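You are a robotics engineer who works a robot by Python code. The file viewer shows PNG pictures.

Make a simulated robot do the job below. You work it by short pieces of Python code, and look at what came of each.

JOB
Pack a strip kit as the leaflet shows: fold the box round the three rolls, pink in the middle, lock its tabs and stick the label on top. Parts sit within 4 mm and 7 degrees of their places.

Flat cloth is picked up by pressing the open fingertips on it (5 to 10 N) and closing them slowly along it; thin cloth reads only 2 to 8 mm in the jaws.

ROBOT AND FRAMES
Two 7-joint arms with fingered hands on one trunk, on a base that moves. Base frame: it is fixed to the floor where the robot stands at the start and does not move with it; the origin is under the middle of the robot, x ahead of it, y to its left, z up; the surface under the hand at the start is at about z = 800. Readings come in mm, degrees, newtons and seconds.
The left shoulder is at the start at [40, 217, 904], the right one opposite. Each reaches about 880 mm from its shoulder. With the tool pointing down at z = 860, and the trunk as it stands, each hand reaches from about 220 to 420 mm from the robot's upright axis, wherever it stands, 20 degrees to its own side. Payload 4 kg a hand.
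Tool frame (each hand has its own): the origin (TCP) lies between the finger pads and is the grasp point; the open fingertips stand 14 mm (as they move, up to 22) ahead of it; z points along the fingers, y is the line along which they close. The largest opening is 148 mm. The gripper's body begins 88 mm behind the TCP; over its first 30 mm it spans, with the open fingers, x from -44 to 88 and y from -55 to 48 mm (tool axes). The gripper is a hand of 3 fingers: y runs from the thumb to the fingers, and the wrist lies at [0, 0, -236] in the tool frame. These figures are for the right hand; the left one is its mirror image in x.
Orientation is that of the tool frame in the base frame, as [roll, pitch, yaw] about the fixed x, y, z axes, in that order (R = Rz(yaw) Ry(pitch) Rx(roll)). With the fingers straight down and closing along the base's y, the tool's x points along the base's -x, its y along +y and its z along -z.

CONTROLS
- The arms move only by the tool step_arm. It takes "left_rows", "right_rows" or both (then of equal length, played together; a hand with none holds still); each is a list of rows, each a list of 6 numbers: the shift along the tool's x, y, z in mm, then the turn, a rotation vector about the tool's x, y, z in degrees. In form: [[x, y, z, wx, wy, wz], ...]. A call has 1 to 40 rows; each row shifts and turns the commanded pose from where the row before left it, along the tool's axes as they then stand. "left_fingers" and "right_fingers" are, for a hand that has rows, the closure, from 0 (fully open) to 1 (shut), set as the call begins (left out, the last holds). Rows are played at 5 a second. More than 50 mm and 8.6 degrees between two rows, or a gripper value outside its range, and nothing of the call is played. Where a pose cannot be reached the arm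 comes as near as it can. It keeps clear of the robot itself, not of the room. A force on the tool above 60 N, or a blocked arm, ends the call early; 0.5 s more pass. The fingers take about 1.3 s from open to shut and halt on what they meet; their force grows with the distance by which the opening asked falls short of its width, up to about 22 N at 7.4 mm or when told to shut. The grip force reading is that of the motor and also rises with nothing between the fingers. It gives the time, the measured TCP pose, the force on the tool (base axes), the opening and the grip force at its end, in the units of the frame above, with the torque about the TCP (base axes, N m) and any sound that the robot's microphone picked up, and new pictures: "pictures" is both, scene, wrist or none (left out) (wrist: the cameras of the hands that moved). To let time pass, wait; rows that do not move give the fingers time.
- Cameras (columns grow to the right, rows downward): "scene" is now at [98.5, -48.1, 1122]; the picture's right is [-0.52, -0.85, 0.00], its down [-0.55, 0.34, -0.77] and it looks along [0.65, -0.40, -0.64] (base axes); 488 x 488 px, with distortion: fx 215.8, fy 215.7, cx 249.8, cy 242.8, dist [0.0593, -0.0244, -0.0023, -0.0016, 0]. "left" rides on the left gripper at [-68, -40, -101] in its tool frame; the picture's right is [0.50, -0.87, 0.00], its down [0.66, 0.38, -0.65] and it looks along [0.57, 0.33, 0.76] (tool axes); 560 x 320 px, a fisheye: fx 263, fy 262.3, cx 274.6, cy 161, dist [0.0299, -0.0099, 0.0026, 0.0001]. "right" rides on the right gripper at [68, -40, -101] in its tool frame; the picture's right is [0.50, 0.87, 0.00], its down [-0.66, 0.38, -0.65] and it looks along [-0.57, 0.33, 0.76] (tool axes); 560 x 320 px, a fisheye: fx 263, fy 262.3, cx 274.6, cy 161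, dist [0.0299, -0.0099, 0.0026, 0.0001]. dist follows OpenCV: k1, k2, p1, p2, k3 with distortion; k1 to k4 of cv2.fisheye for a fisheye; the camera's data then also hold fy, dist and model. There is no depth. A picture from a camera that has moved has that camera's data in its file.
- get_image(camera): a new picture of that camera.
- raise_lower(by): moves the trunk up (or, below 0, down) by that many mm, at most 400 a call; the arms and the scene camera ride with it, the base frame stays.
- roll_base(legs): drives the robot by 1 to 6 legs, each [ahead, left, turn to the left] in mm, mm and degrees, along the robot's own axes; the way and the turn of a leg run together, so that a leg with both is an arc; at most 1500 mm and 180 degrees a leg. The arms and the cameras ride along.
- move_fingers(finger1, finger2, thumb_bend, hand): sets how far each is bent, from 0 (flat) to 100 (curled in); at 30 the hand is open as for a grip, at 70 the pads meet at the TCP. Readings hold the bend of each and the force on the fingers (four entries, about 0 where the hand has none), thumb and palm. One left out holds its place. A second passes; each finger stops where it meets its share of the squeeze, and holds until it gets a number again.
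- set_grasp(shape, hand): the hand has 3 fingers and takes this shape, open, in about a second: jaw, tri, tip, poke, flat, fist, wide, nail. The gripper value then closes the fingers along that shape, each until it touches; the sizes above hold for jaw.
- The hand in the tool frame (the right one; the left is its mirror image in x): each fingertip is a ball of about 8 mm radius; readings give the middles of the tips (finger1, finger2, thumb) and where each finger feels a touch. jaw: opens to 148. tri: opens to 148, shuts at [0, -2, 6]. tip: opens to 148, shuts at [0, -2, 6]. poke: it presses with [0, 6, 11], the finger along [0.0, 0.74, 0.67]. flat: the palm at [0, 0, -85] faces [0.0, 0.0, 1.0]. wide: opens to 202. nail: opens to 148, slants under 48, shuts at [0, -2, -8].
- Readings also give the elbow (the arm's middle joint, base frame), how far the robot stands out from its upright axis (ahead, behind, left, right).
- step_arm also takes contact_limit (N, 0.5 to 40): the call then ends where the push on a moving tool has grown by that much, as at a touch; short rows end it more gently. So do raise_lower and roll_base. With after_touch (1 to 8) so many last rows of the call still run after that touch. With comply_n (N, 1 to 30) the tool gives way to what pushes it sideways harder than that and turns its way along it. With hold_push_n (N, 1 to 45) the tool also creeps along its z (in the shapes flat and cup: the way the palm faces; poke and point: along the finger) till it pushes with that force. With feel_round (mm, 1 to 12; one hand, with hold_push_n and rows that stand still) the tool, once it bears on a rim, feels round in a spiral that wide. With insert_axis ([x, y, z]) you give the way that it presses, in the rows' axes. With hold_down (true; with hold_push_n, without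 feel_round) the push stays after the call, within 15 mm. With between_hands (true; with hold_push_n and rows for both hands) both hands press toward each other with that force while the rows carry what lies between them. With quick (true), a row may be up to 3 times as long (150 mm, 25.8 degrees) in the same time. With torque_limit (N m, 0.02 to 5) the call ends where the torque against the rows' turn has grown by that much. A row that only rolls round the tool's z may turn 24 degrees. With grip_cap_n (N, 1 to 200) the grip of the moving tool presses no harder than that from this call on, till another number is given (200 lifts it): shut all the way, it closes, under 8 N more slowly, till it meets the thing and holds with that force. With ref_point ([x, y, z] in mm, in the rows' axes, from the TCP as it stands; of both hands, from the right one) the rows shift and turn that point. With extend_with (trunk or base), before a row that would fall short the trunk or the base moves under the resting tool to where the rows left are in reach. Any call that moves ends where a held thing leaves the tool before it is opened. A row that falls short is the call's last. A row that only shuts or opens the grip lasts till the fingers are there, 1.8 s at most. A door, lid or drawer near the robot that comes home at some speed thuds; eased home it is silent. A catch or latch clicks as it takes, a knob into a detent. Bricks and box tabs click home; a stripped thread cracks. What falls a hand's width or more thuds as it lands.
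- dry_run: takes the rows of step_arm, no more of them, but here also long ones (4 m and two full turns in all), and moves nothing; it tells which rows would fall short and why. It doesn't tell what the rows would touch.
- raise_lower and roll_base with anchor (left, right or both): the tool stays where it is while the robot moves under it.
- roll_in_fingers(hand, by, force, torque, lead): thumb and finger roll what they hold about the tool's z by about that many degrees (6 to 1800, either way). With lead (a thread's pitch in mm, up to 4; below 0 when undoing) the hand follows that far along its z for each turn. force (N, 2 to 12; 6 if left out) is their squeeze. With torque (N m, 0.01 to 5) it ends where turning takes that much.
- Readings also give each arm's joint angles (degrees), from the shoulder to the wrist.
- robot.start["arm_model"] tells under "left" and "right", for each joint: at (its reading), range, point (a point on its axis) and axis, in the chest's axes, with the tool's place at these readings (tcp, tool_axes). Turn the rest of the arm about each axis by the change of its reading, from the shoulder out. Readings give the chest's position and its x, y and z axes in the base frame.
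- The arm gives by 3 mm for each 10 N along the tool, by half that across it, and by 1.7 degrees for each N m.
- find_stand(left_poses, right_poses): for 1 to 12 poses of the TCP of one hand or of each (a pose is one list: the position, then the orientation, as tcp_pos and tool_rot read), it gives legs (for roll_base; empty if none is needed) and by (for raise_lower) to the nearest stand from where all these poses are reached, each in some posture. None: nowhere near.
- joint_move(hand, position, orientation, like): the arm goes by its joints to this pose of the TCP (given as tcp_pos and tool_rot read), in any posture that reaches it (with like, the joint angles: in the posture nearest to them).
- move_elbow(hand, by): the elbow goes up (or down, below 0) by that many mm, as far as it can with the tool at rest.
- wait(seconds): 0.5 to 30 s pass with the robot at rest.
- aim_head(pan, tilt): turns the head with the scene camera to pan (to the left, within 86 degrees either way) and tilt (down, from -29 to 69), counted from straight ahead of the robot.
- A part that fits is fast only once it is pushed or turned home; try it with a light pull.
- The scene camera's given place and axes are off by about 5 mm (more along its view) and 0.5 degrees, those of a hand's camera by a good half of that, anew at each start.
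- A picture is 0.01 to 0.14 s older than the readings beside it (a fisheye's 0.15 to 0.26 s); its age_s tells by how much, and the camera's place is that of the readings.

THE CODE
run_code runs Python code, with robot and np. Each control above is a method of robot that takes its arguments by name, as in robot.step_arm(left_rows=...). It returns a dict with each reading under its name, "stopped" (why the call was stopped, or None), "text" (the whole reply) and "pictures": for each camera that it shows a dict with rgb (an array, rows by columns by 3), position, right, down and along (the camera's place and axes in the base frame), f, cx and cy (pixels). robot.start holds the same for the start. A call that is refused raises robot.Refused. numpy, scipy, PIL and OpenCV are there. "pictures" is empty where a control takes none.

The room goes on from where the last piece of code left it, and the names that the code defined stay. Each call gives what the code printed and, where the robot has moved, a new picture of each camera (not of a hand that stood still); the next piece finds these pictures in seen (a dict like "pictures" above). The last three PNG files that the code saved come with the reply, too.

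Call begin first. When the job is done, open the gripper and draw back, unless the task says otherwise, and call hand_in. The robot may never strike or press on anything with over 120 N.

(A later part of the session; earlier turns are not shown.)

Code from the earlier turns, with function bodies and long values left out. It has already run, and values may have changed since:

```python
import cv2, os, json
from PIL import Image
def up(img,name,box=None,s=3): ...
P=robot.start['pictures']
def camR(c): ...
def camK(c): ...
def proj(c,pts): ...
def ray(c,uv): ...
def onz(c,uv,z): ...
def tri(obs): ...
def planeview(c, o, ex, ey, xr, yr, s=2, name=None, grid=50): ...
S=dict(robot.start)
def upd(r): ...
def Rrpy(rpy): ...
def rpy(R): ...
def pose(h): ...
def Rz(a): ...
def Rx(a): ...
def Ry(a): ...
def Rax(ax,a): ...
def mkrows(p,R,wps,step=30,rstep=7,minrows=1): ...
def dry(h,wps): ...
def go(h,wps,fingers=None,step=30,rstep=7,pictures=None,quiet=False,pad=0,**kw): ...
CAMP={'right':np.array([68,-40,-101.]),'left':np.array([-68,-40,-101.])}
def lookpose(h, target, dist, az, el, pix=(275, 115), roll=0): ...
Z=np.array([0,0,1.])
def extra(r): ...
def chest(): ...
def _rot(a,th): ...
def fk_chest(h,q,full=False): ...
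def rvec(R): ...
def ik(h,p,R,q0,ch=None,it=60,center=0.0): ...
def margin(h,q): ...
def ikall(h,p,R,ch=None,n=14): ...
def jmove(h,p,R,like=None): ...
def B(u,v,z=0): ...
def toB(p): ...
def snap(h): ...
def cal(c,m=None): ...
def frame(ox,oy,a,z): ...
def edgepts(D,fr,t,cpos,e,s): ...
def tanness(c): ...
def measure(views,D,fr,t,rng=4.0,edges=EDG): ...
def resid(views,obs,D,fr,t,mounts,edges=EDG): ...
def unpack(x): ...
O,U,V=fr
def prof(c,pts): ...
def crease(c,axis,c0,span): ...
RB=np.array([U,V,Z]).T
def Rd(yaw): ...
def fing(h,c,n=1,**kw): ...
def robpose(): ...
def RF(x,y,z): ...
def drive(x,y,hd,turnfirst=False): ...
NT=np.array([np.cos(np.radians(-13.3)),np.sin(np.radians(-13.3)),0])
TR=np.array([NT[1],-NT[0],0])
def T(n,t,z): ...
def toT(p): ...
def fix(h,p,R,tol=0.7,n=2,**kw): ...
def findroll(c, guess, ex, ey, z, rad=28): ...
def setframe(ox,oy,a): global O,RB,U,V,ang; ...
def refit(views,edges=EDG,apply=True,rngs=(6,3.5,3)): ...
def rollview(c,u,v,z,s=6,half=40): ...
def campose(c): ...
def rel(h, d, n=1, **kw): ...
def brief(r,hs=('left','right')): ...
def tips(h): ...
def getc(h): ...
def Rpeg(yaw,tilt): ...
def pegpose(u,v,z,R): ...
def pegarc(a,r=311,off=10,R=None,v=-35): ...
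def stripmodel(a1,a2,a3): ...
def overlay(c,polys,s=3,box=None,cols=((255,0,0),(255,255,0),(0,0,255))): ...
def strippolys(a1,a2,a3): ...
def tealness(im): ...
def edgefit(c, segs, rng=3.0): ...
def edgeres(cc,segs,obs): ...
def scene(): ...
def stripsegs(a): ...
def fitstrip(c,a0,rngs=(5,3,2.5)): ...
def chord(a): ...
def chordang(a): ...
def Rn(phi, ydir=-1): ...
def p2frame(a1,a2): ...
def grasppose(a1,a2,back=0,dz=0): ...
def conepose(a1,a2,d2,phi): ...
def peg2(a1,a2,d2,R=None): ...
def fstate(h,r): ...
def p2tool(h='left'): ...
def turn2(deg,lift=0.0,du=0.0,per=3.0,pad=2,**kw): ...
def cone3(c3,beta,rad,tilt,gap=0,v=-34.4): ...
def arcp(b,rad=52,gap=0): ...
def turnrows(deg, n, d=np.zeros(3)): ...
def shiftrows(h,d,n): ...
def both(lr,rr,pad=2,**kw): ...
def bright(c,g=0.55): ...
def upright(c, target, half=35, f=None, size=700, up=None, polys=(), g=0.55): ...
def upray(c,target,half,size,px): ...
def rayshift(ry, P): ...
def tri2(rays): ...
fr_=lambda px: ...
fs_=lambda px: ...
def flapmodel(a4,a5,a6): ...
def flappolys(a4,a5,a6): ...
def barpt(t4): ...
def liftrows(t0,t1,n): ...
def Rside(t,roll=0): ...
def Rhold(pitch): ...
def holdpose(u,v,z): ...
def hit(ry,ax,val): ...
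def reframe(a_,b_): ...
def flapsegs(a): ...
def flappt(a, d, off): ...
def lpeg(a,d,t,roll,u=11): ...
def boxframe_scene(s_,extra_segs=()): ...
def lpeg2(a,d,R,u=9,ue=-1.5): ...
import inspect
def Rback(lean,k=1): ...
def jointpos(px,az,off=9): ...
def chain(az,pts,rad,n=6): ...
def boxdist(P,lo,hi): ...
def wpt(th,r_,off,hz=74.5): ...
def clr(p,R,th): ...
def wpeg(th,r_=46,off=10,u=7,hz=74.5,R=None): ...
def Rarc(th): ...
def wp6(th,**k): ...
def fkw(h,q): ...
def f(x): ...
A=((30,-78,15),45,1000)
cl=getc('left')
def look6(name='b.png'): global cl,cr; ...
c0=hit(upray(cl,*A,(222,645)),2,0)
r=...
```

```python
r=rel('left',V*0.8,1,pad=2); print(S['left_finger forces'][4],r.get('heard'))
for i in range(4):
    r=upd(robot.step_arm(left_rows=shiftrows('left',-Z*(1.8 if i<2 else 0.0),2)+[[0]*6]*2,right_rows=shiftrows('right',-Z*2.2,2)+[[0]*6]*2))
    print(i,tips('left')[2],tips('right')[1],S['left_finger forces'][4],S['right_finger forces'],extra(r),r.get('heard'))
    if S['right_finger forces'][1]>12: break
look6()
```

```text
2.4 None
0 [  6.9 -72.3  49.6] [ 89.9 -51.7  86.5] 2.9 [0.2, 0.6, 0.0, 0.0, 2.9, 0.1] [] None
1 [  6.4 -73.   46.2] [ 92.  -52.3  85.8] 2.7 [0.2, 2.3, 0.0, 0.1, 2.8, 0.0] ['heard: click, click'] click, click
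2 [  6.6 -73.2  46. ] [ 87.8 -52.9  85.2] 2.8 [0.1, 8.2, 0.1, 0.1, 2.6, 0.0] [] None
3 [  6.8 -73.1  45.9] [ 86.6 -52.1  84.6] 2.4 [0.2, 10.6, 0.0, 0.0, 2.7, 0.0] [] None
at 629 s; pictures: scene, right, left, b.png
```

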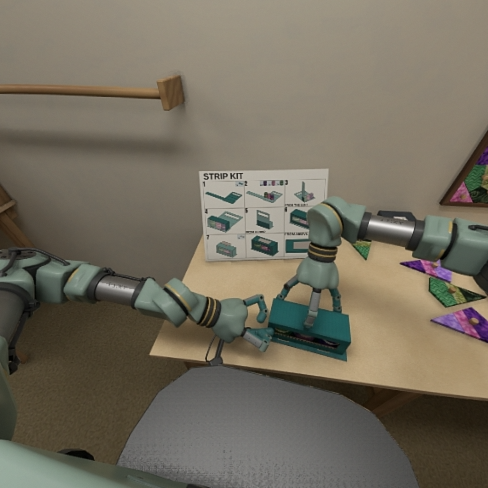

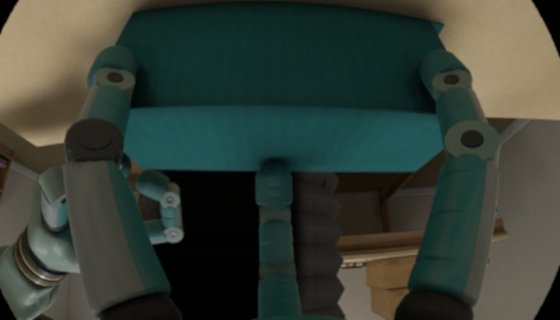

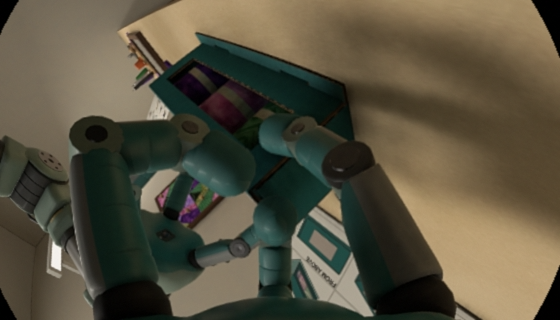

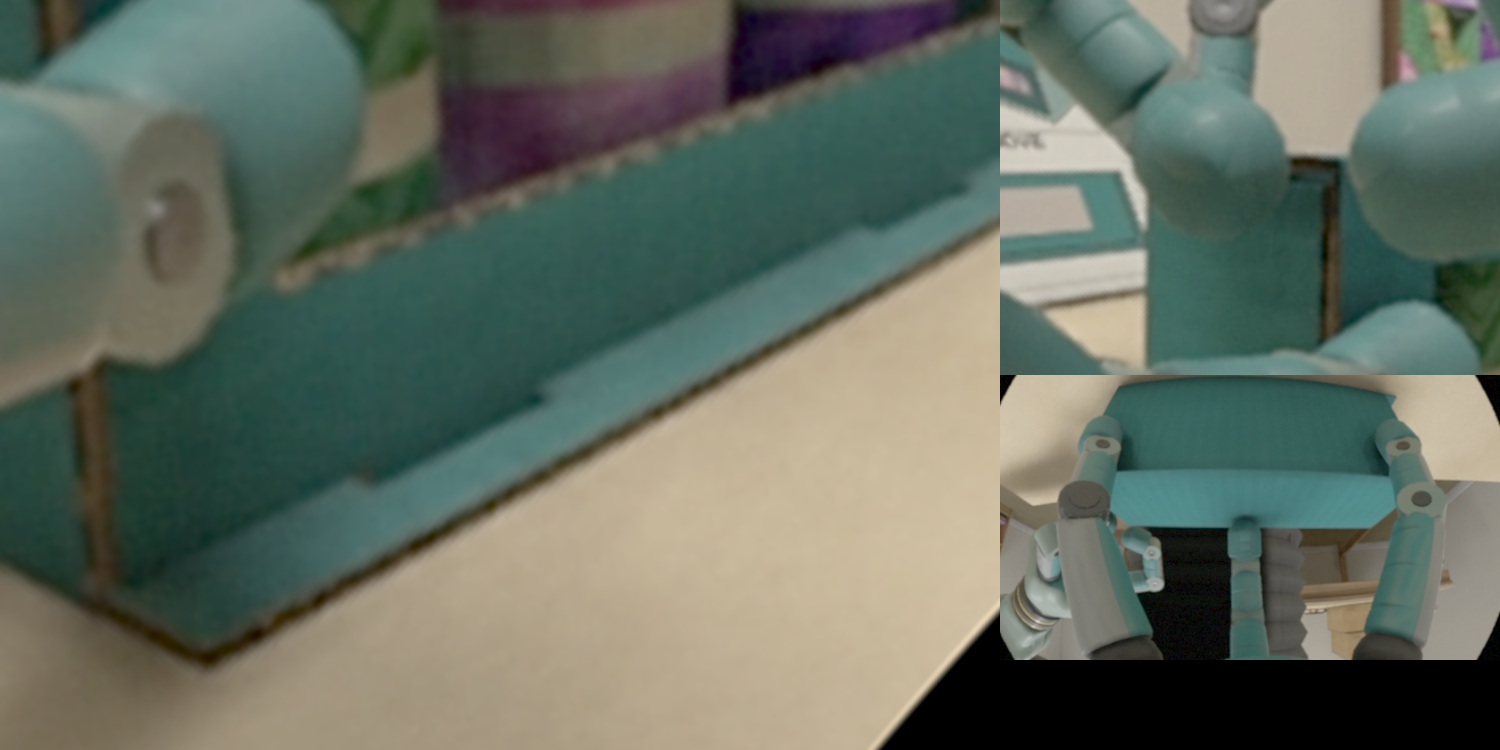

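```python
r=rel('left',-V*14-U*4,5,pad=1); print(r.get('heard'),S['left_finger forces'],S['right_finger forces'])
r=rel('right',Z*10+V*5,4,pad=1); print(r.get('heard'),S['right_finger forces'])
r=rel('right',Z*60+V*15,3,pad=1); print(r.get('heard'))
r=rel('left',-U*25-V*10+Z*15,3,pad=2); brief(r)
r=upd(robot.wait(seconds=2)); print(r.get('heard'))
cl=getc('left'); cr=getc('right')
Image.fromarray(upright(cl,(50,-68,35),75,size=1100,polys=())).save('b.png')
```

```text
None [0.0, 0.1, 0.1, 0.0, 0.1, 0.0] [0.2, 10.6, 0.0, 0.1, 2.6, 0.0]
None [0.0, 0.0, 0.0, 0.0, 0.0, 0.0]
None
left B [-27.9 -96.6  63.9] rot [124.8, 0.1, -3.7] Fb [ 0.1  0.8 -0.3] T [0.0, 0.01, 0.0] w 0.0 gf 0.0 q [69, 57, -101, 139, 50, -31, 29]
right B [ 89.5  -8.  142.6] rot [166.9, 21.5, -52.0] Fb [ 0.2 -0.2 -0.2] T [0.0, 0.0, 0.03] w 127.8 gf 0.1 q [95, 20, -96, 88, -101, 116, -30]
None
at 636 s; pictures: scene, right, left, b.png
```

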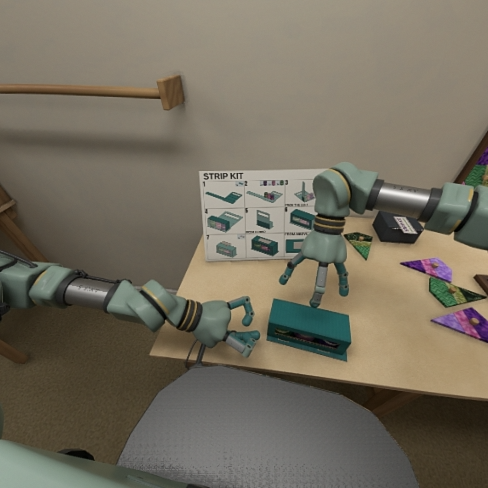

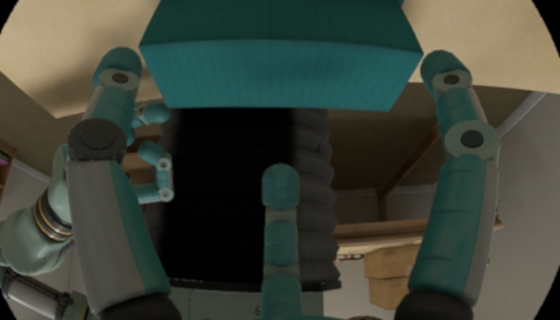

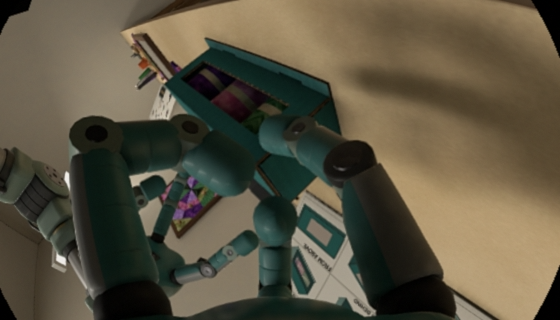

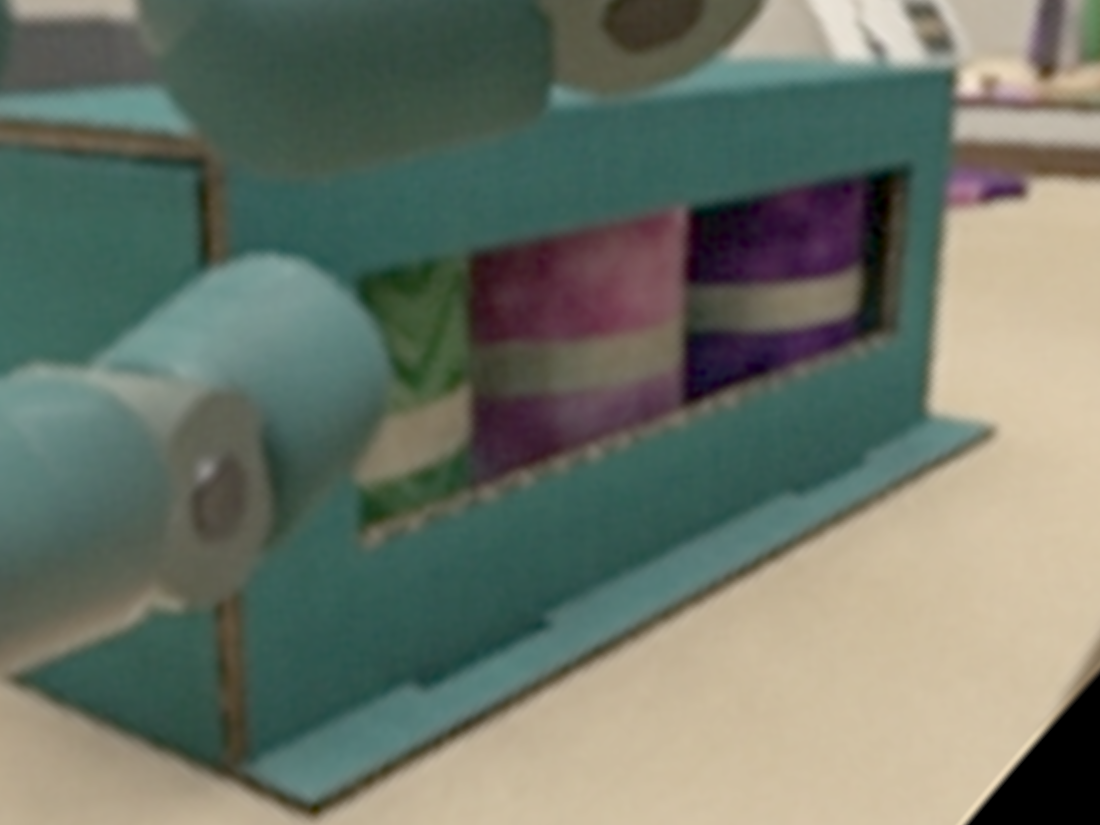

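```python
p,R=pose('left'); r=go('left',[(B(-60,-80,140),Rpeg(8,58)),(B(-90,-50,230),Rpeg(8,65))],step=25,pad=1)
p,R=pose('right'); r=go('right',[(p+Z*70,R),(B(260,-20,260),R)],step=30,pad=1)
print(S['stands out'],robpose(),toT(np.array([*robpose()[:2],0])),NT,TR)
r=upd(robot.aim_head(pan=-55,tilt=35)); c1=r['pictures']['scene']
r=upd(robot.aim_head(pan=12,tilt=42)); c2=r['pictures']['scene']
Image.fromarray(c1['rgb']).resize((976,976),Image.BICUBIC).save('a.png')
```

```text
left B [-91.  -51.2 230.8] rot [114.9, 0.3, -12.2] Fb [0.2 0.7 0.3] T [-0.01, 0.01, 0.0] w 0.0 gf 0.1 q [93, 69, -99, 128, 145, -36, -46]
right B [260.4 -19.9 257.1] rot [167.0, 21.5, -51.9] Fb [ 0.1 -0.6 -0.3] T [-0.02, 0.01, -0.01] w 127.8 gf 0.1 q [113, 42, -104, 96, -101, 131, -53]
[569.0, 276.0, 616.0, 513.0] (np.float64(-64.0502515318848), np.float64(-54.36401591627401), np.float64(-18.17948123998674)) [-49.8  67.6   0. ] [ 1.  -0.2  0. ] [-0.2 -1.   0. ]
at 645 s; pictures: scene, right, left, a.png
```

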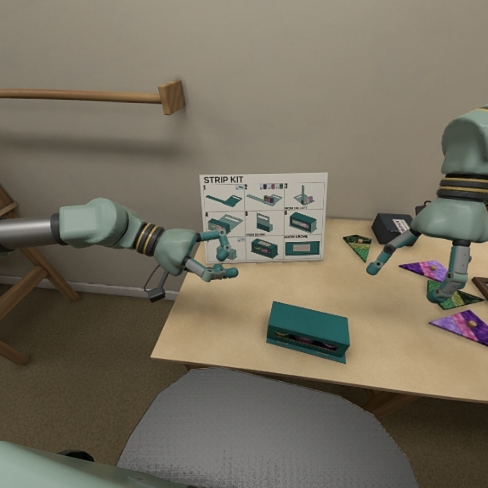

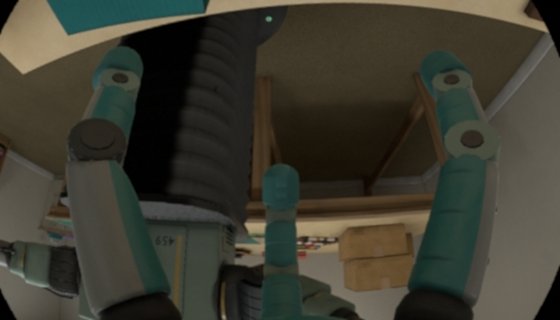

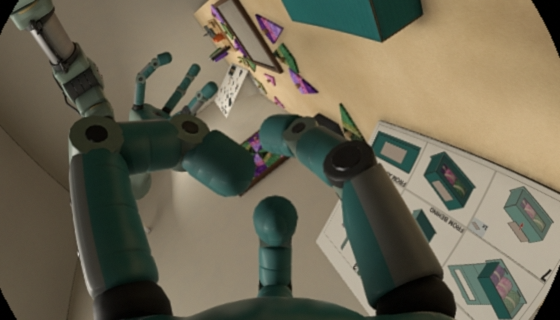

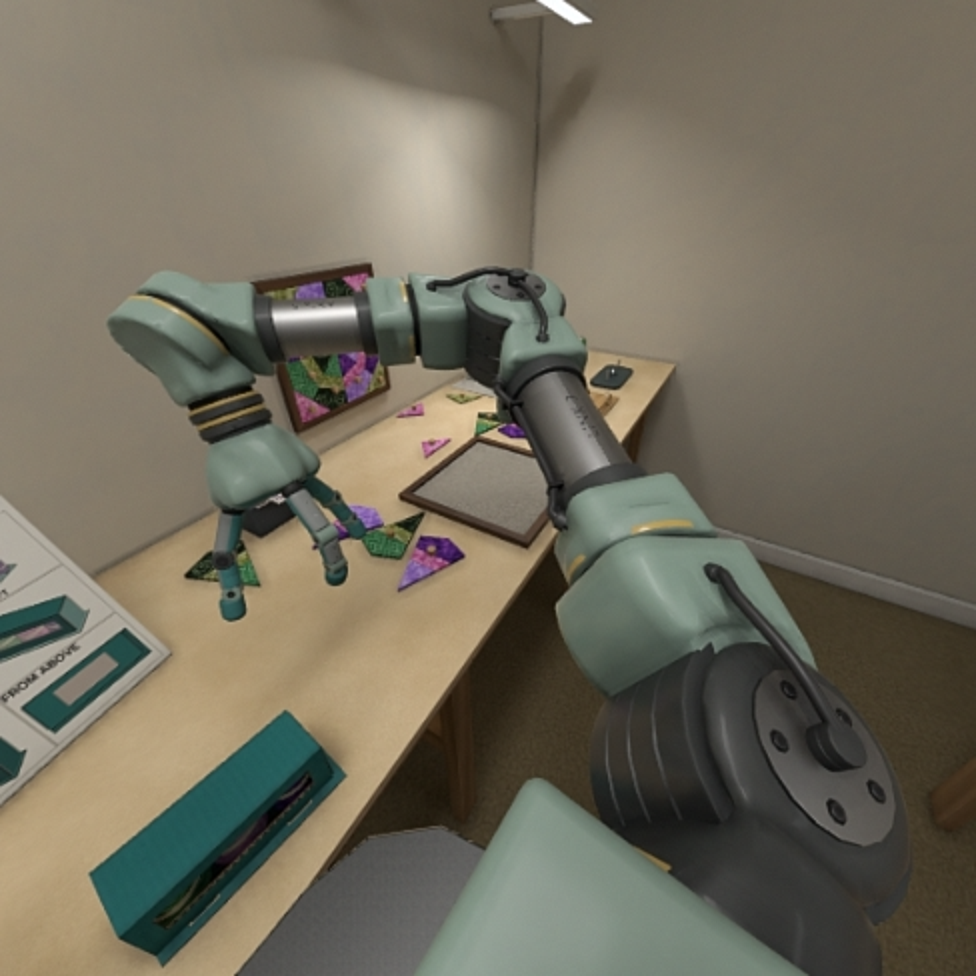

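```python
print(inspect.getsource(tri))
cs=scene(); cl=getc('left')
P=tri([cal(cs),cal(cl)],[(302.5,247),(384,150)]); print(P)
P=np.asarray(P[0] if isinstance(P,tuple) else P); print(toB(P),toT(P))
```

```text
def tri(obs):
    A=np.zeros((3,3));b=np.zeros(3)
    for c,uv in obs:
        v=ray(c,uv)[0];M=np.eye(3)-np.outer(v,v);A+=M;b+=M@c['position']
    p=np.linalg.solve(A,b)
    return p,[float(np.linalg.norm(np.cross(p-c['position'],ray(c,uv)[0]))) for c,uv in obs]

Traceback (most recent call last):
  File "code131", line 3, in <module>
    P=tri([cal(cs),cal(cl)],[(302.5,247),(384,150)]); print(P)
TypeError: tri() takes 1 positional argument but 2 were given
at 645 s; pictures: none, as the robot has not moved
```

```python
P,e=tri([(cal(cs),(302.5,247)),(cal(cl),(384,150))]); print(toB(P),toT(P),e)
PLF=P
for az,el,roll in ((-15,25,0),(-30,25,0),(-15,25,180),(-30,25,90),(-30,25,-90)):
    w=lookpose('left',P,230,az,el,pix=(275,90),roll=roll); p,R=w
    q,ep,er,e_=ik('left',p,R,S['left_joint angles']); print(az,el,roll,toB(p),RB.T@R[:,2],np.round(q),round(ep,1),toT(p))
```

```text
[ 65.1 252.7  58.8] [635.4 179.6 859.6] [0.5081323631869504, 0.5167161600037841]
-15 25 0 [ 73.1 169.8 128.5] [-0.1  0.6 -0.8] [ 105.   -3. -120.   88.   86.  -77.   68.] 0.0 [552.2 177.3 929.3]
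-30 25 0 [ 51.3 170.6 128.5] [ 0.1  0.6 -0.8] [ 106.    6. -121.   95.   75.  -64.   53.] 0.1 [555.6 155.8 929.3]
-15 25 180 [ 74.9 146.2  77.7] [-0.1  1.   0. ] [  7. -23. -27.  88.  86.  38.  -7.] 0.0 [528.5 176.2 878.5]
-30 25 90 [ 76.8 154.1 102.9] [-0.3  0.9 -0.4] [ 102.  -23. -141.   87.   82. -100.   15.] 0.0 [536.2 179.1 903.7]
-30 25 -90 [ 21.6 163.7 103.3] [ 0.6  0.7 -0.4] [  95.   24. -131.  107.  151.   48.  -28.] 0.2 [552.4 125.4 904.1]
at 645 s; pictures: none, as the robot has not moved
```

```python
w=lookpose('left',P,240,-25,30,pix=(275,75),roll=0); print(toB(w[0]))
wps=[(B(0,80,200),w[1]),w]
print(dry('left',wps))
r=go('left',wps,step=30,pad=2)
cl=snap('left')
Image.fromarray(upright(cl,toB(P)+[-30,8,20],150,size=1400,g=0.8)).save('a.png')
```

```text
[ 58.5 169.4 147.5]
every row is in reach
left fingertips at the last pose, as now bent (base frame): [[468.0, -290.0, 968.0], [496.0, -284.0, 987.0], [503.0, -288.0, 945.0]]
left B [ 60.4 168.6 147.8] rot [158.8, -32.4, 10.9] Fb [ 0.7 -0.7  0.8] T [0.01, -0.02, 0.04] w 0.0 gf 0.0 q [110, 3, -123, 95, 83, -65, 56]
at 649 s; pictures: scene, left, a.png
```

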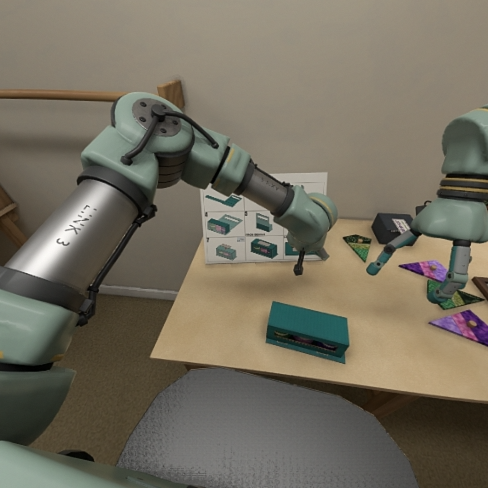

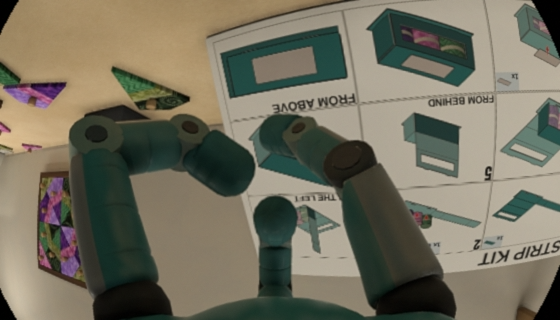

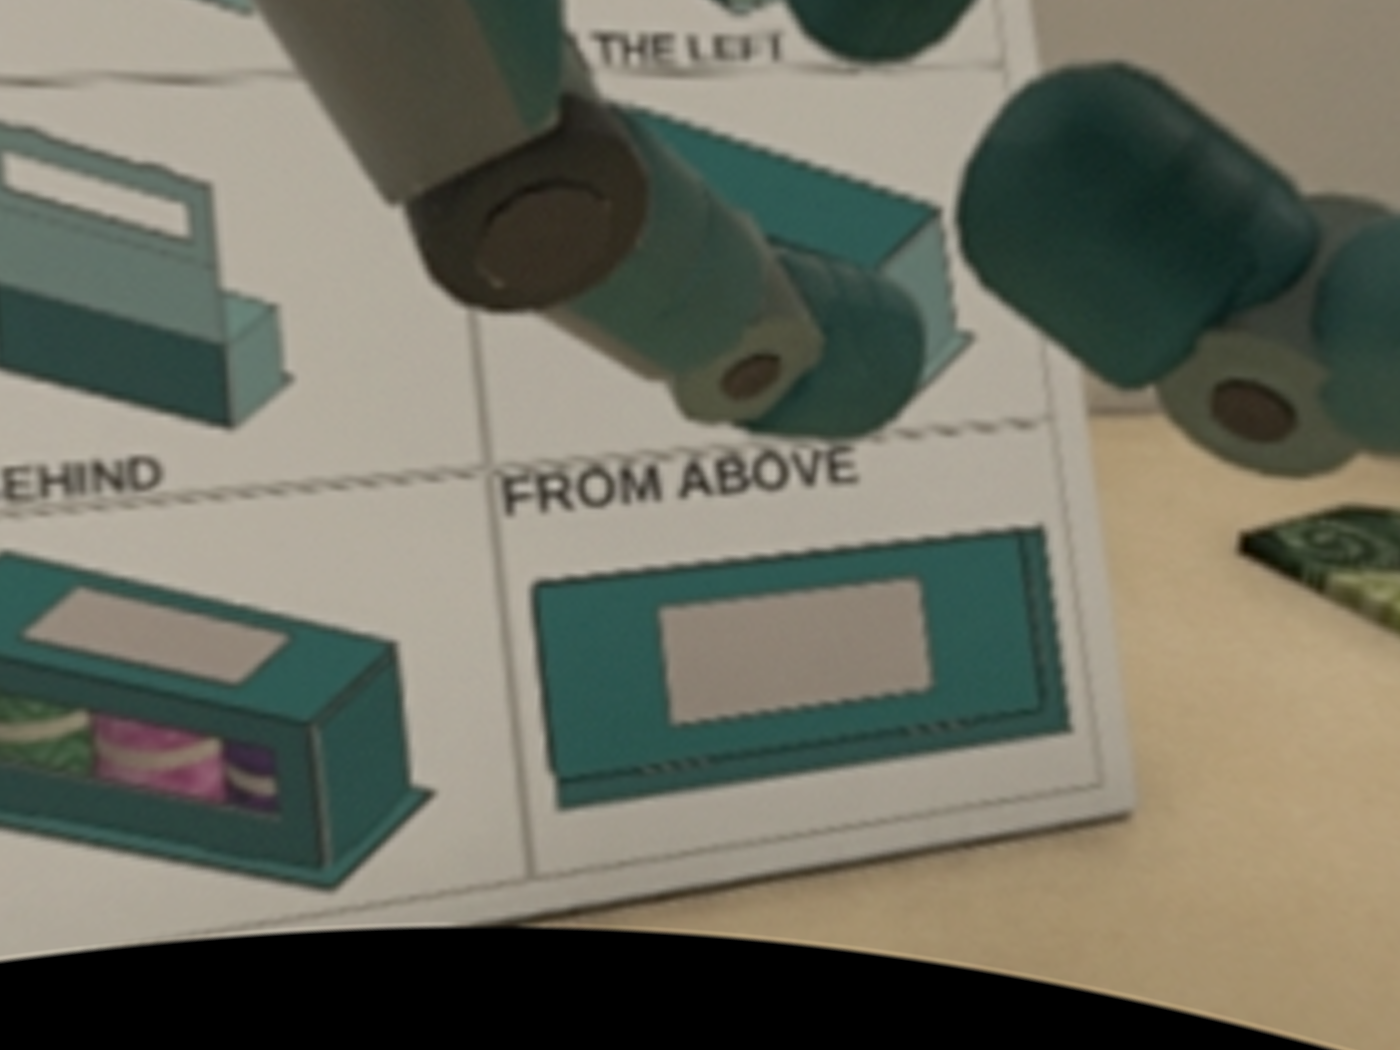

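```python
H=cv2.getPerspectiveTransform(np.float32([(533,584),(1021,530),(1042,707),(553,776)]),np.float32([(-1.4,1.4),(185.7,1.4),(185.7,-69.2),(-1.4,-69.2)]))
L=cv2.perspectiveTransform(np.float32([[(658,606),(918,577),(934,688),(671,726),(1072,729),(559,808)]]),H)[0]; print(L,L[:4].mean(0))
def Rlab(pitch,d=None,thumb_up=True):
    d=NT if d is None else d; s,c_=np.sin(np.radians(pitch)),np.cos(np.radians(pitch)); z=c_*d-s*Z; y=-(s*d+c_*Z)*(1 if thumb_up else -1)
    return np.array([np.cross(y,z),y,z]).T
p,R=pose('left'); r=go('left',[(B(0,60,230),R)],step=30,pad=1)
# postures for the pinch from candidate stands
c,C=chest()
for t0,dz,hd in ((520,-100,-13.3),(620,-100,-13.3),(700,-100,-13.3),(620,0,-13.3)):
    ch=(T(-50,t0,c[2]+dz),Rz(hd))
    for up in (True,False):
        for m,q,el in ikall('left',T(735,539,872),Rlab(10,thumb_up=up),ch=ch,n=12)[:3]: print(t0,dz,up,round(m),np.round(q),toT(el))
print('place')
for m,q,el in ikall('left',B(48,-34,97),Rlab(13,U),n=16)[:4]: print(round(m),np.round(q),toB(el))
```

```text
[[ 42.3 -11.9]
 [142.1 -12.4]
 [143.3 -56.1]
 [ 42.4 -56.9]
 [196.9 -79.5]
 [ -0.5 -81. ]] [ 92.5 -34.3]
left B [  0.9  60.  226.8] rot [158.8, -32.4, 10.9] Fb [ 0.2 -0.7 -0.5] T [-0.02, 0.03, 0.0] w 0.0 gf 0.1 q [127, 13, -121, 124, 88, -72, 70]
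520 -100 True 25 [ 68.   2. -77.  61.   5. -67. -77.] [328.8 320.9 928. ]
520 -100 True 16 [ 53.  -7. -43.  61. 134.  58.  44.] [290.  365.  862.7]
520 -100 False 22 [ 62.  -1. -64.  61.  -3. -65.  92.] [315.3 332.4 898.8]
520 -100 False 21 [  60.   -2.  -59.   61.  140.   63. -126.] [309.8 338.4 889.3]
620 -100 True 39 [ 66.  16. -75.  74.   6. -65. -80.] [319.1 328.7 922. ]
620 -100 True 35 [ 57.  12. -56.  74.   0. -61. -97.] [299.8 351.  874.7]
620 -100 True 19 [ 49.   5. -39.  74. 145.  56.  35.] [279.7 388.1 838.7]
620 -100 False 35 [ 57.  12. -58.  74.   0. -61.  84.] [300.9 349.2 877.2]
700 -100 True 49 [ 66.  26. -75.  78.   6. -58. -82.] [301.3 346.1 927.8]
700 -100 True 0 [ 44. -23.  26.  78.   8. -43. 159.] [245.2 612.7 834.1]
700 -100 False 45 [ 56.  22. -55.  78.   4. -56.  80.] [284.5 368.4 877.3]
700 -100 False 37 [ 47.  14. -36.  78.   2. -52.  59.] [267.9 409.6 834.8]
700 -100 False 9 [  66.   26.  -76.   78.  155.   59. -112.] [302.1 345.5 930.5]
620 0 True 34 [ 57.  11. -74.  60. -12. -54. -73.] [298.  357.7 970. ]
620 0 True 27 [ 45.   4. -44.  60. 134.  43.  58.] [263.2 395.4 918.1]
620 0 True 0 [ 39. -23.  18.  60. -12. -18. 172.] [223.5 536.4 913.5]
620 0 False 31 [ 49.   8. -55.  60. -20. -47.  90.] [276.  377.3 934.9]
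620 0 False 28 [  52.    9.  -61.   60.  136.   49. -111.] [282.7 370.  944.6]
620 0 False 25 [ 43.   2. -38.  60. -26. -40.  74.] [256.6 407.1 910.6]
place
35 [ 42.  40. -62. 109. 127. -44. 127.] [-400.4 -207.8  144.5]
35 [ 33.  35. -49. 109. -88.  55. -73.] [-378.3 -228.   108. ]
35 [ 45.  41. -67. 109. -71.  40. -77.] [-406.  -200.4  157.9]
35 [ 54.  43. -80. 109. -55.  32. -85.] [-415.5 -180.7  193.3]
at 651 s; pictures: scene, left
```

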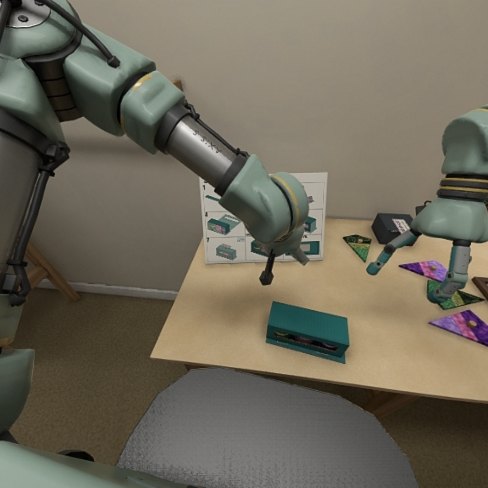

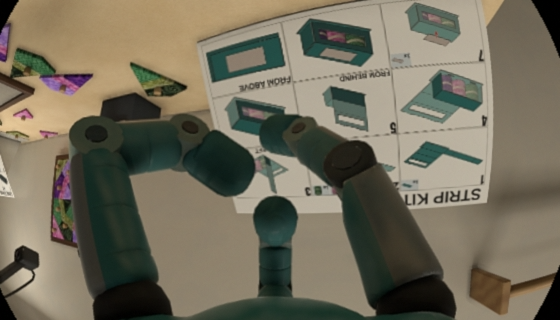

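```python
r=upd(robot.set_grasp(shape='jaw',hand='left'))
p,R=pose('left'); print(toT(p))
tgt=(T(470,60,1050),Rlab(35))
R1=R@Rz(-80); R2=R@Rz(80)
for Rm in (R1,R2):
    q=S['left_joint angles']
    for w in [(p+Z*10,Rm),tgt]:
        q,ep,er,el=ik('left',w[0],w[1],q); print(np.round(q),round(ep,1),round(er,1))
    print(dry('left',[(p+Z*10,Rm),tgt])[:200])
```

```text
[ 451.8   92.  1027.8]
[ 128.   13. -120.  123.   90.  -72.  149.] 0.0 0.0
[  6. -23. -15. 138.   3. -75. 172.] 40.0 35.9
left hand would fall short: row 14, 15, 16, 17, 18, 19, 20, 21, 22, 23, 24, 25, 26, 27, 28, 29, 30, 31, 32 (row 14: joint 7 at its end (1 is at the shoulder); short by 1.0 mm and 7.0 degrees; another 
[ 129.   13. -121.  123.   90.  -71.  -11.] 0.0 0.0
[ 132.    5. -130.  130.   79.  -85.  -17.] 0.0 0.0
every row is in reach
left fingertips at the last pose, as now bent (base frame): [[443.0, -97.0, 1016.0], [412.0, -228.0, 1016.0], [494.0, -178.0, 1112.0]]
at 652 s; pictures: scene, left
```

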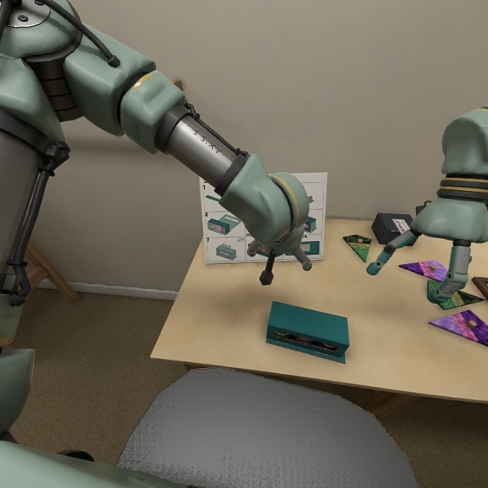

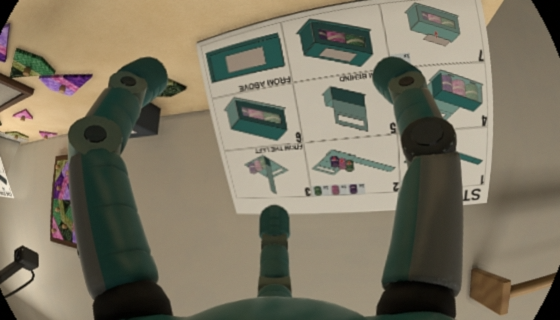

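```python
r=go('left',[(p+Z*10,R2),tgt],step=30,rstep=8,pad=1,fingers=0.5)
print(S['stands out'])
g=T(-55,700,0); r=drive(g[0],g[1],-13.3,turnfirst=True)
print(toT(np.array([*robpose()[:2],0]))); brief(r)
```

```text
left B [-34.5  75.7 252.1] rot [-125.1, 0.0, -103.4] Fb [-0.2 -0.4  0.3] T [0.0, -0.01, 0.01] w 73.1 gf 0.0 q [133, 5, -130, 130, 79, -85, -17]
[569.0, 276.0, 307.0, 514.0]
[-213.5 -668.9  -13.4] [-215.3, -665.4, -13.4] None []
[-53.9 700.1   0. ]
left B [547.8 136.8 251.2] rot [-125.2, -0.2, -98.4] Fb [-0.7  0.4 -0.3] T [-0.01, 0.02, -0.03] w 73.1 gf 0.2 q [133, 6, -130, 130, 79, -85, -17]
right B [849.   67.6 257.9] rot [167.0, 21.5, -47.2] Fb [ 0.1  0.  -0.2] T [0.0, 0.04, 0.02] w 127.8 gf 0.1 q [113, 42, -104, 96, -101, 131, -52]
at 660 s; pictures: scene, right, left
```

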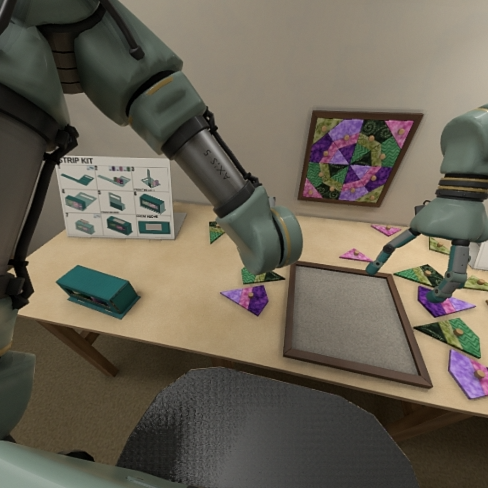

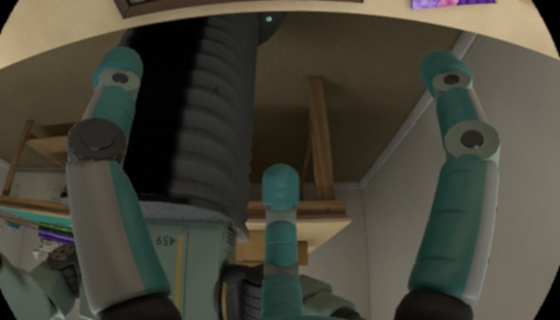

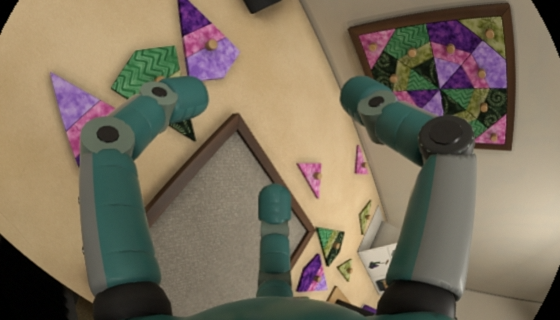

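```python
wps=[(T(640,539,985),Rlab(28))]
print(dry('left',wps))
r=go('left',wps,step=30,pad=2,fingers=0.4); print(toT(np.array(S['left_elbow'])))
l1=snap('left')
Image.fromarray(upright(l1,toB(T(775,539,870)),110,size=1200,g=0.8)).save('a.png')
```

```text
every row is in reach
left fingertips at the last pose, as now bent (base frame): [[502.0, -634.0, 963.0], [484.0, -710.0, 963.0], [524.0, -680.0, 1022.0]]
left B [424.4 300.6 184.9] rot [-118.2, 0.2, -103.3] Fb [ 0.7 -0.3 -0.6] T [0.03, 0.01, 0.01] w 89.3 gf 0.1 q [106, 29, -125, 103, 44, -69, -52]
[ 305.9  327.9 1234.4]
at 663 s; pictures: scene, left, a.png
```

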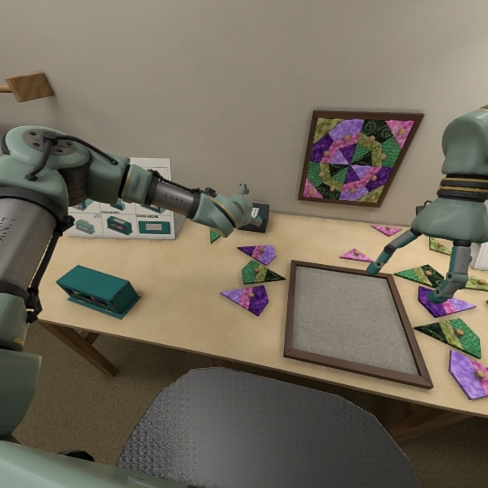

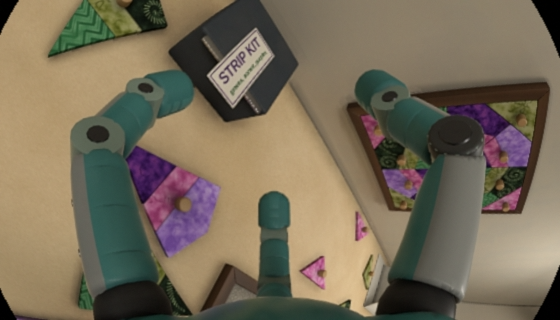

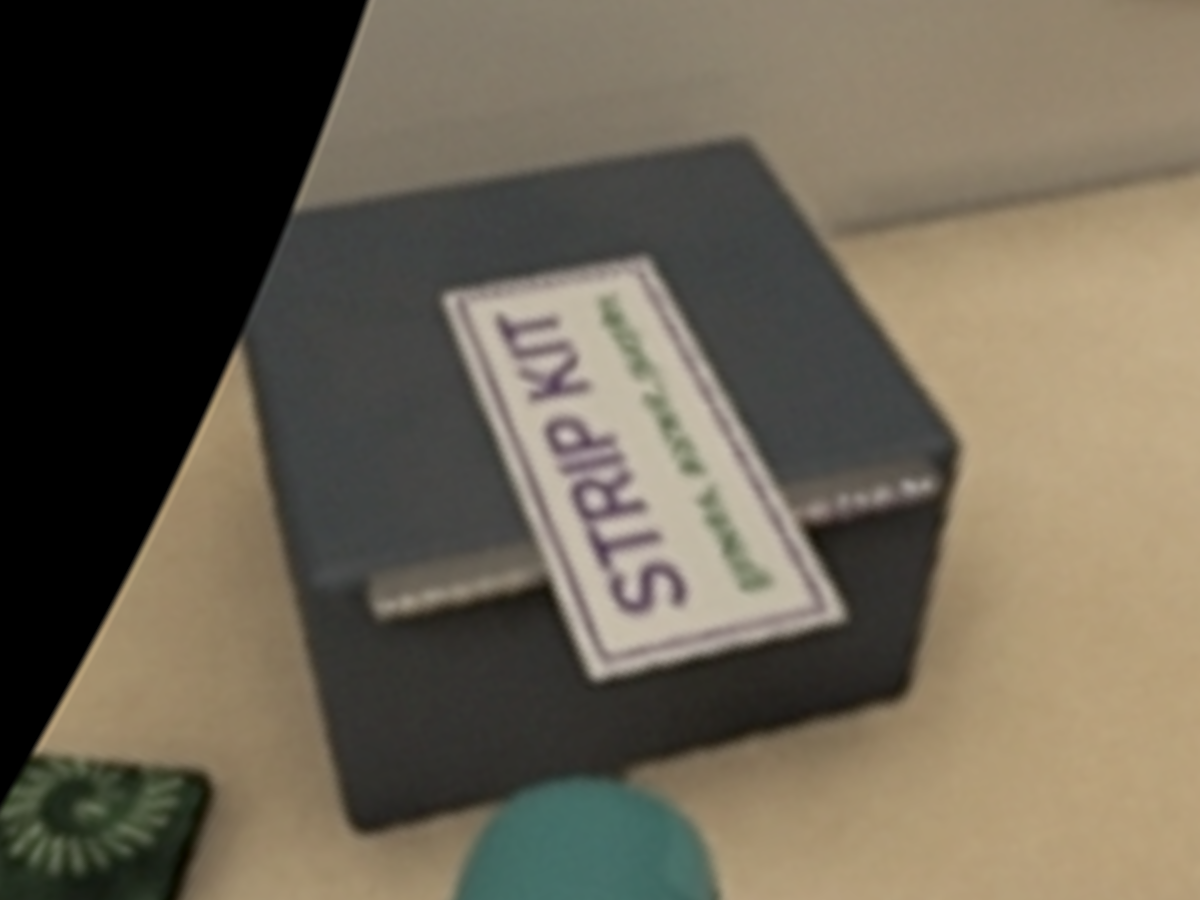

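```python
A1=(toB(T(775,539,870)),110,1200)
cor=[(597,683),(848,620),(648,255),(441,294)]
rays=[upray(l1,*A1,px) for px in cor]
for z in (62,66,70,74):
    Q=np.array([hit(ry,2,z) for ry in rays]); print(z,[round(float(np.linalg.norm(Q[i]-Q[(i+1)%4])),1) for i in range(4)],toT(O+Q@RB.T).round(1).tolist())
r=go('left',[(T(665,600,950),Rz(12)@Rlab(28))],step=25,pad=2,quiet=True); l2=snap('left')
r=go('left',[(T(672,535,925),Rlab(24))],step=25,pad=2); l3=snap('left')
Image.fromarray(np.hstack([upright(c,toB(T(775,539,870)),90,size=750,g=0.8)[:560,:750] for c in (l2,l3)])).save('a.png')
```

```text
Traceback (most recent call last):
  File "code138", line 5, in <module>
    Q=np.array([hit(ry,2,z) for ry in rays]); print(z,[round(float(np.linalg.norm(Q[i]-Q[(i+1)%4])),1) for i in range(4)],toT(O+Q@RB.T).round(1).tolist())
                                                                                                                          ~~~^^^^^^^^^^
  File "code26", line 4, in toT
    def toT(p): return np.array([p@NT,p@TR,p[2]])
                       ~~~~~~~~^^^^^^^^^^^^^^^^^^
ValueError: setting an array element with a sequence. The requested array has an inhomogeneous shape after 1 dimensions. The detected shape was (3,) + inhomogeneous part.
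at 663 s; pictures: none, as the robot has not moved
```

```python
def toT(p): return np.asarray(p,float)@np.array([NT,TR,Z]).T
for z in (62,66,70,74):
    Q=np.array([hit(ry,2,z) for ry in rays]); print(z,[round(float(np.linalg.norm(Q[i]-Q[(i+1)%4])),1) for i in range(4)],toT(O+Q@RB.T).round(1).tolist())
r=go('left',[(T(665,600,950),Rz(12)@Rlab(28))],step=25,pad=2,quiet=True); l2=snap('left')
r=go('left',[(T(672,535,925),Rlab(24))],step=25,pad=2); l3=snap('left')
Image.fromarray(np.hstack([upright(c,toB(T(775,539,870)),90,size=750,g=0.8)[:560,:750] for c in (l2,l3)])).save('a.png')
```

```text
62 [44.9, 110.1, 46.3, 110.2] [[728.6, 524.6, 862.8], [729.4, 569.5, 862.8], [839.5, 569.3, 862.8], [838.8, 523.0, 862.8]]
66 [44.1, 108.0, 45.5, 108.1] [[725.5, 523.6, 866.8], [726.3, 567.7, 866.8], [834.3, 567.5, 866.8], [833.6, 522.1, 866.8]]
70 [43.2, 105.9, 44.6, 106.0] [[722.4, 522.7, 870.8], [723.1, 565.9, 870.8], [829.0, 565.7, 870.8], [828.3, 521.2, 870.8]]
74 [42.3, 103.8, 43.7, 103.9] [[719.2, 521.8, 874.8], [720.0, 564.1, 874.8], [823.8, 563.9, 874.8], [823.1, 520.3, 874.8]]
left B [412.4 333.4 123.5] rot [-114.0, 0.1, -103.3] Fb [ 0.8 -0.5 -0.2] T [0.01, 0.02, 0.0] w 89.3 gf 0.0 q [95, 28, -124, 93, 30, -65, -49]
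at 668 s; pictures: scene, left, a.png
```

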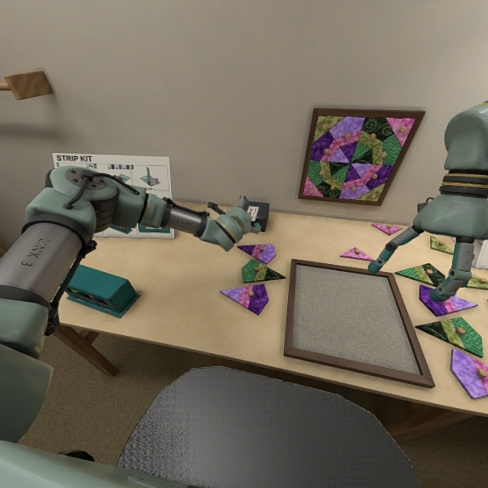

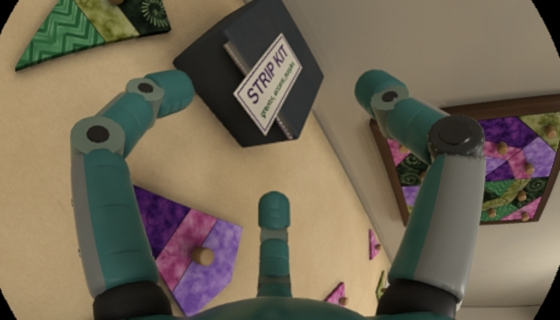

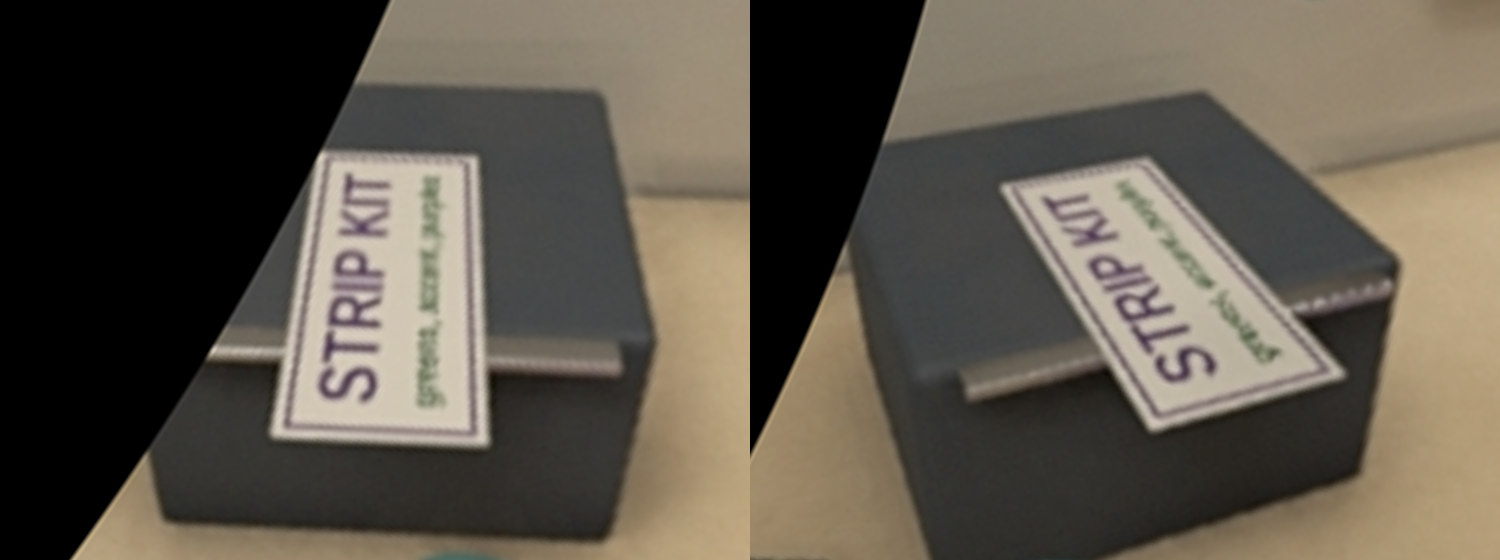

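```python
A2=(toB(T(775,539,870)),90,750)
obs={'nl':[(l1,A1,(597,683)),(l2,A2,(270,438)),(l3,A2,(1153-750,434))],'nr':[(l1,A1,(848,620)),(l2,A2,(491,448)),(l3,A2,(1348-750,377))],
'fr':[(l1,A1,(648,255)),(l2,A2,(479,156)),(l3,A2,(1149-750,157))],'fl':[(l1,A1,(441,294)),(l2,A2,(318,151)),(l3,A2,(999-750,185))],
'lipL':[(l1,A1,(378,620)),(l3,A2,(968-750,402))],'lipR':[(l1,A1,(940,492)),(l2,A2,(622,378)),(l3,A2,(1392-750,297))],'botL':[(l1,A1,(356,832)),(l2,A2,(163,521))],'botR':[(l1,A1,(907,695)),(l2,A2,(612,541)),(l3,A2,(1362-750,474))]}
def triup(ob):
    Am=np.zeros((3,3)); b=np.zeros(3); rr=[upray(c,*a,px) for c,a,px in ob]
    for o,v in rr: M=np.eye(3)-np.outer(v,v); Am+=M; b+=M@o
    p=np.linalg.solve(Am,b); return O+RB@p,[round(float(np.linalg.norm(np.cross(p-o,v))),1) for o,v in rr]
LC={}
for k,ob in obs.items():
    LC[k],e=triup(ob); print(k,toT(LC[k]),e)
```

```text
nl [717.9 521.7 876.5] [0.3, 0.4, 0.4]
nr [719.4 564.7 875.4] [0.9, 0.3, 0.6]
fr [821.7 564.1 876.1] [0.8, 0.2, 0.6]
fl [821.5 520.6 876. ] [0.6, 0.1, 0.5]
lipL [742.5 492.2 873.6] [0.5, 0.5]
lipR [746.  594.2 870.2] [0.9, 0.4, 0.5]
botL [754.8 482.9 800. ] [0.4, 0.4]
botR [755.1 602.6 800. ] [1.4, 0.6, 0.9]
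at 668 s; pictures: none, as the robot has not moved
```

```python
RL=Rlab(10); PG=T(725.5,543,875)
print(dry('left',[(PG-NT*40+Z*15,RL),(PG-NT*25,RL),(PG,RL)]))
r=go('left',[(PG-NT*42+Z*15,RL),(PG-NT*25,RL)],step=12,pad=3,fingers=0.7); fstate('left',r); print(toT(pose('left')[0]),toT(np.array(S['left_elbow'])))
l4=snap('left')
LP4=[[toB(LC[k]) for k in ('nl','nr','fr','fl','nl')]]
Image.fromarray(upright(l4,toB(T(745,543,876)),60,size=1100,g=0.8,polys=LP4)).save('a.png')
# side view pose for the right camera
for az,roll in ((80,0),(80,180),(70,90),(70,-90)):
    w=lookpose('right',T(735,543,876),230,az,12,pix=(275,110),roll=roll); p,R=w
    q,ep,er,e_=ik('right',p,R,S['right_joint angles']); print(az,roll,toT(p),toT(R[:,2]),toT(p+R@CAMP['right']),toT(p-236*R[:,2]),np.round(q),round(ep,1))
```

```text
every row is in reach
left fingertips at the last pose, as now bent (base frame): [[594.0, -652.0, 849.0], [573.0, -740.0, 849.0], [596.0, -699.0, 927.0]]
left B [418.6 362.1  75.4] rot [-99.8, 0.1, -103.1] Fb [ 0.4 -0.2  0.7] T [-0.05, 0.03, 0.0] w 43.8 gf 0.1 q [80, 23, -121, 78, 6, -70, -35]
 forces [0.0, 0.1, 0.0, 0.0, 0.0, 0.1] tips [[-25.8, 15.1, 6.3], [25.7, 14.3, 6.2], [-0.8, -29.2, 5.6]] bend [58.0, 58.0, 58.0] touch None
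[700.5 543.8 876.2] [ 322.2  366.7 1080.8]
80 0 [739.7 640.  915.5] [-0.  -0.7 -0.7] [748.  767.6 923.8] [ 749.9  815.8 1072.6] [ 85.   2. -87.  22. -60.  75.  13.] 104.5
80 180 [741.9 647.5 879.4] [-0.1 -1.   0.3] [748.  767.6 923.8] [754.8 871.9 807.6] [  58.    0.  -27.   23.  -76.   69. -172.] 83.8
70 90 [741.5 645.2 898.3] [-0.4 -0.9 -0.2] [708.8 766.4 923.8] [834.4 857.9 940.9] [ 81.   6. -86.  22. -36.  93.  81.] 203.4
70 -90 [704.9 641.3 896.6] [ 0.6 -0.8 -0.2] [708.8 766.4 923.8] [565.3 826.7 939.2] [ 57.   4. -45.  40. -77.  35. -62.] 0.0
at 671 s; pictures: scene, left, a.png
```

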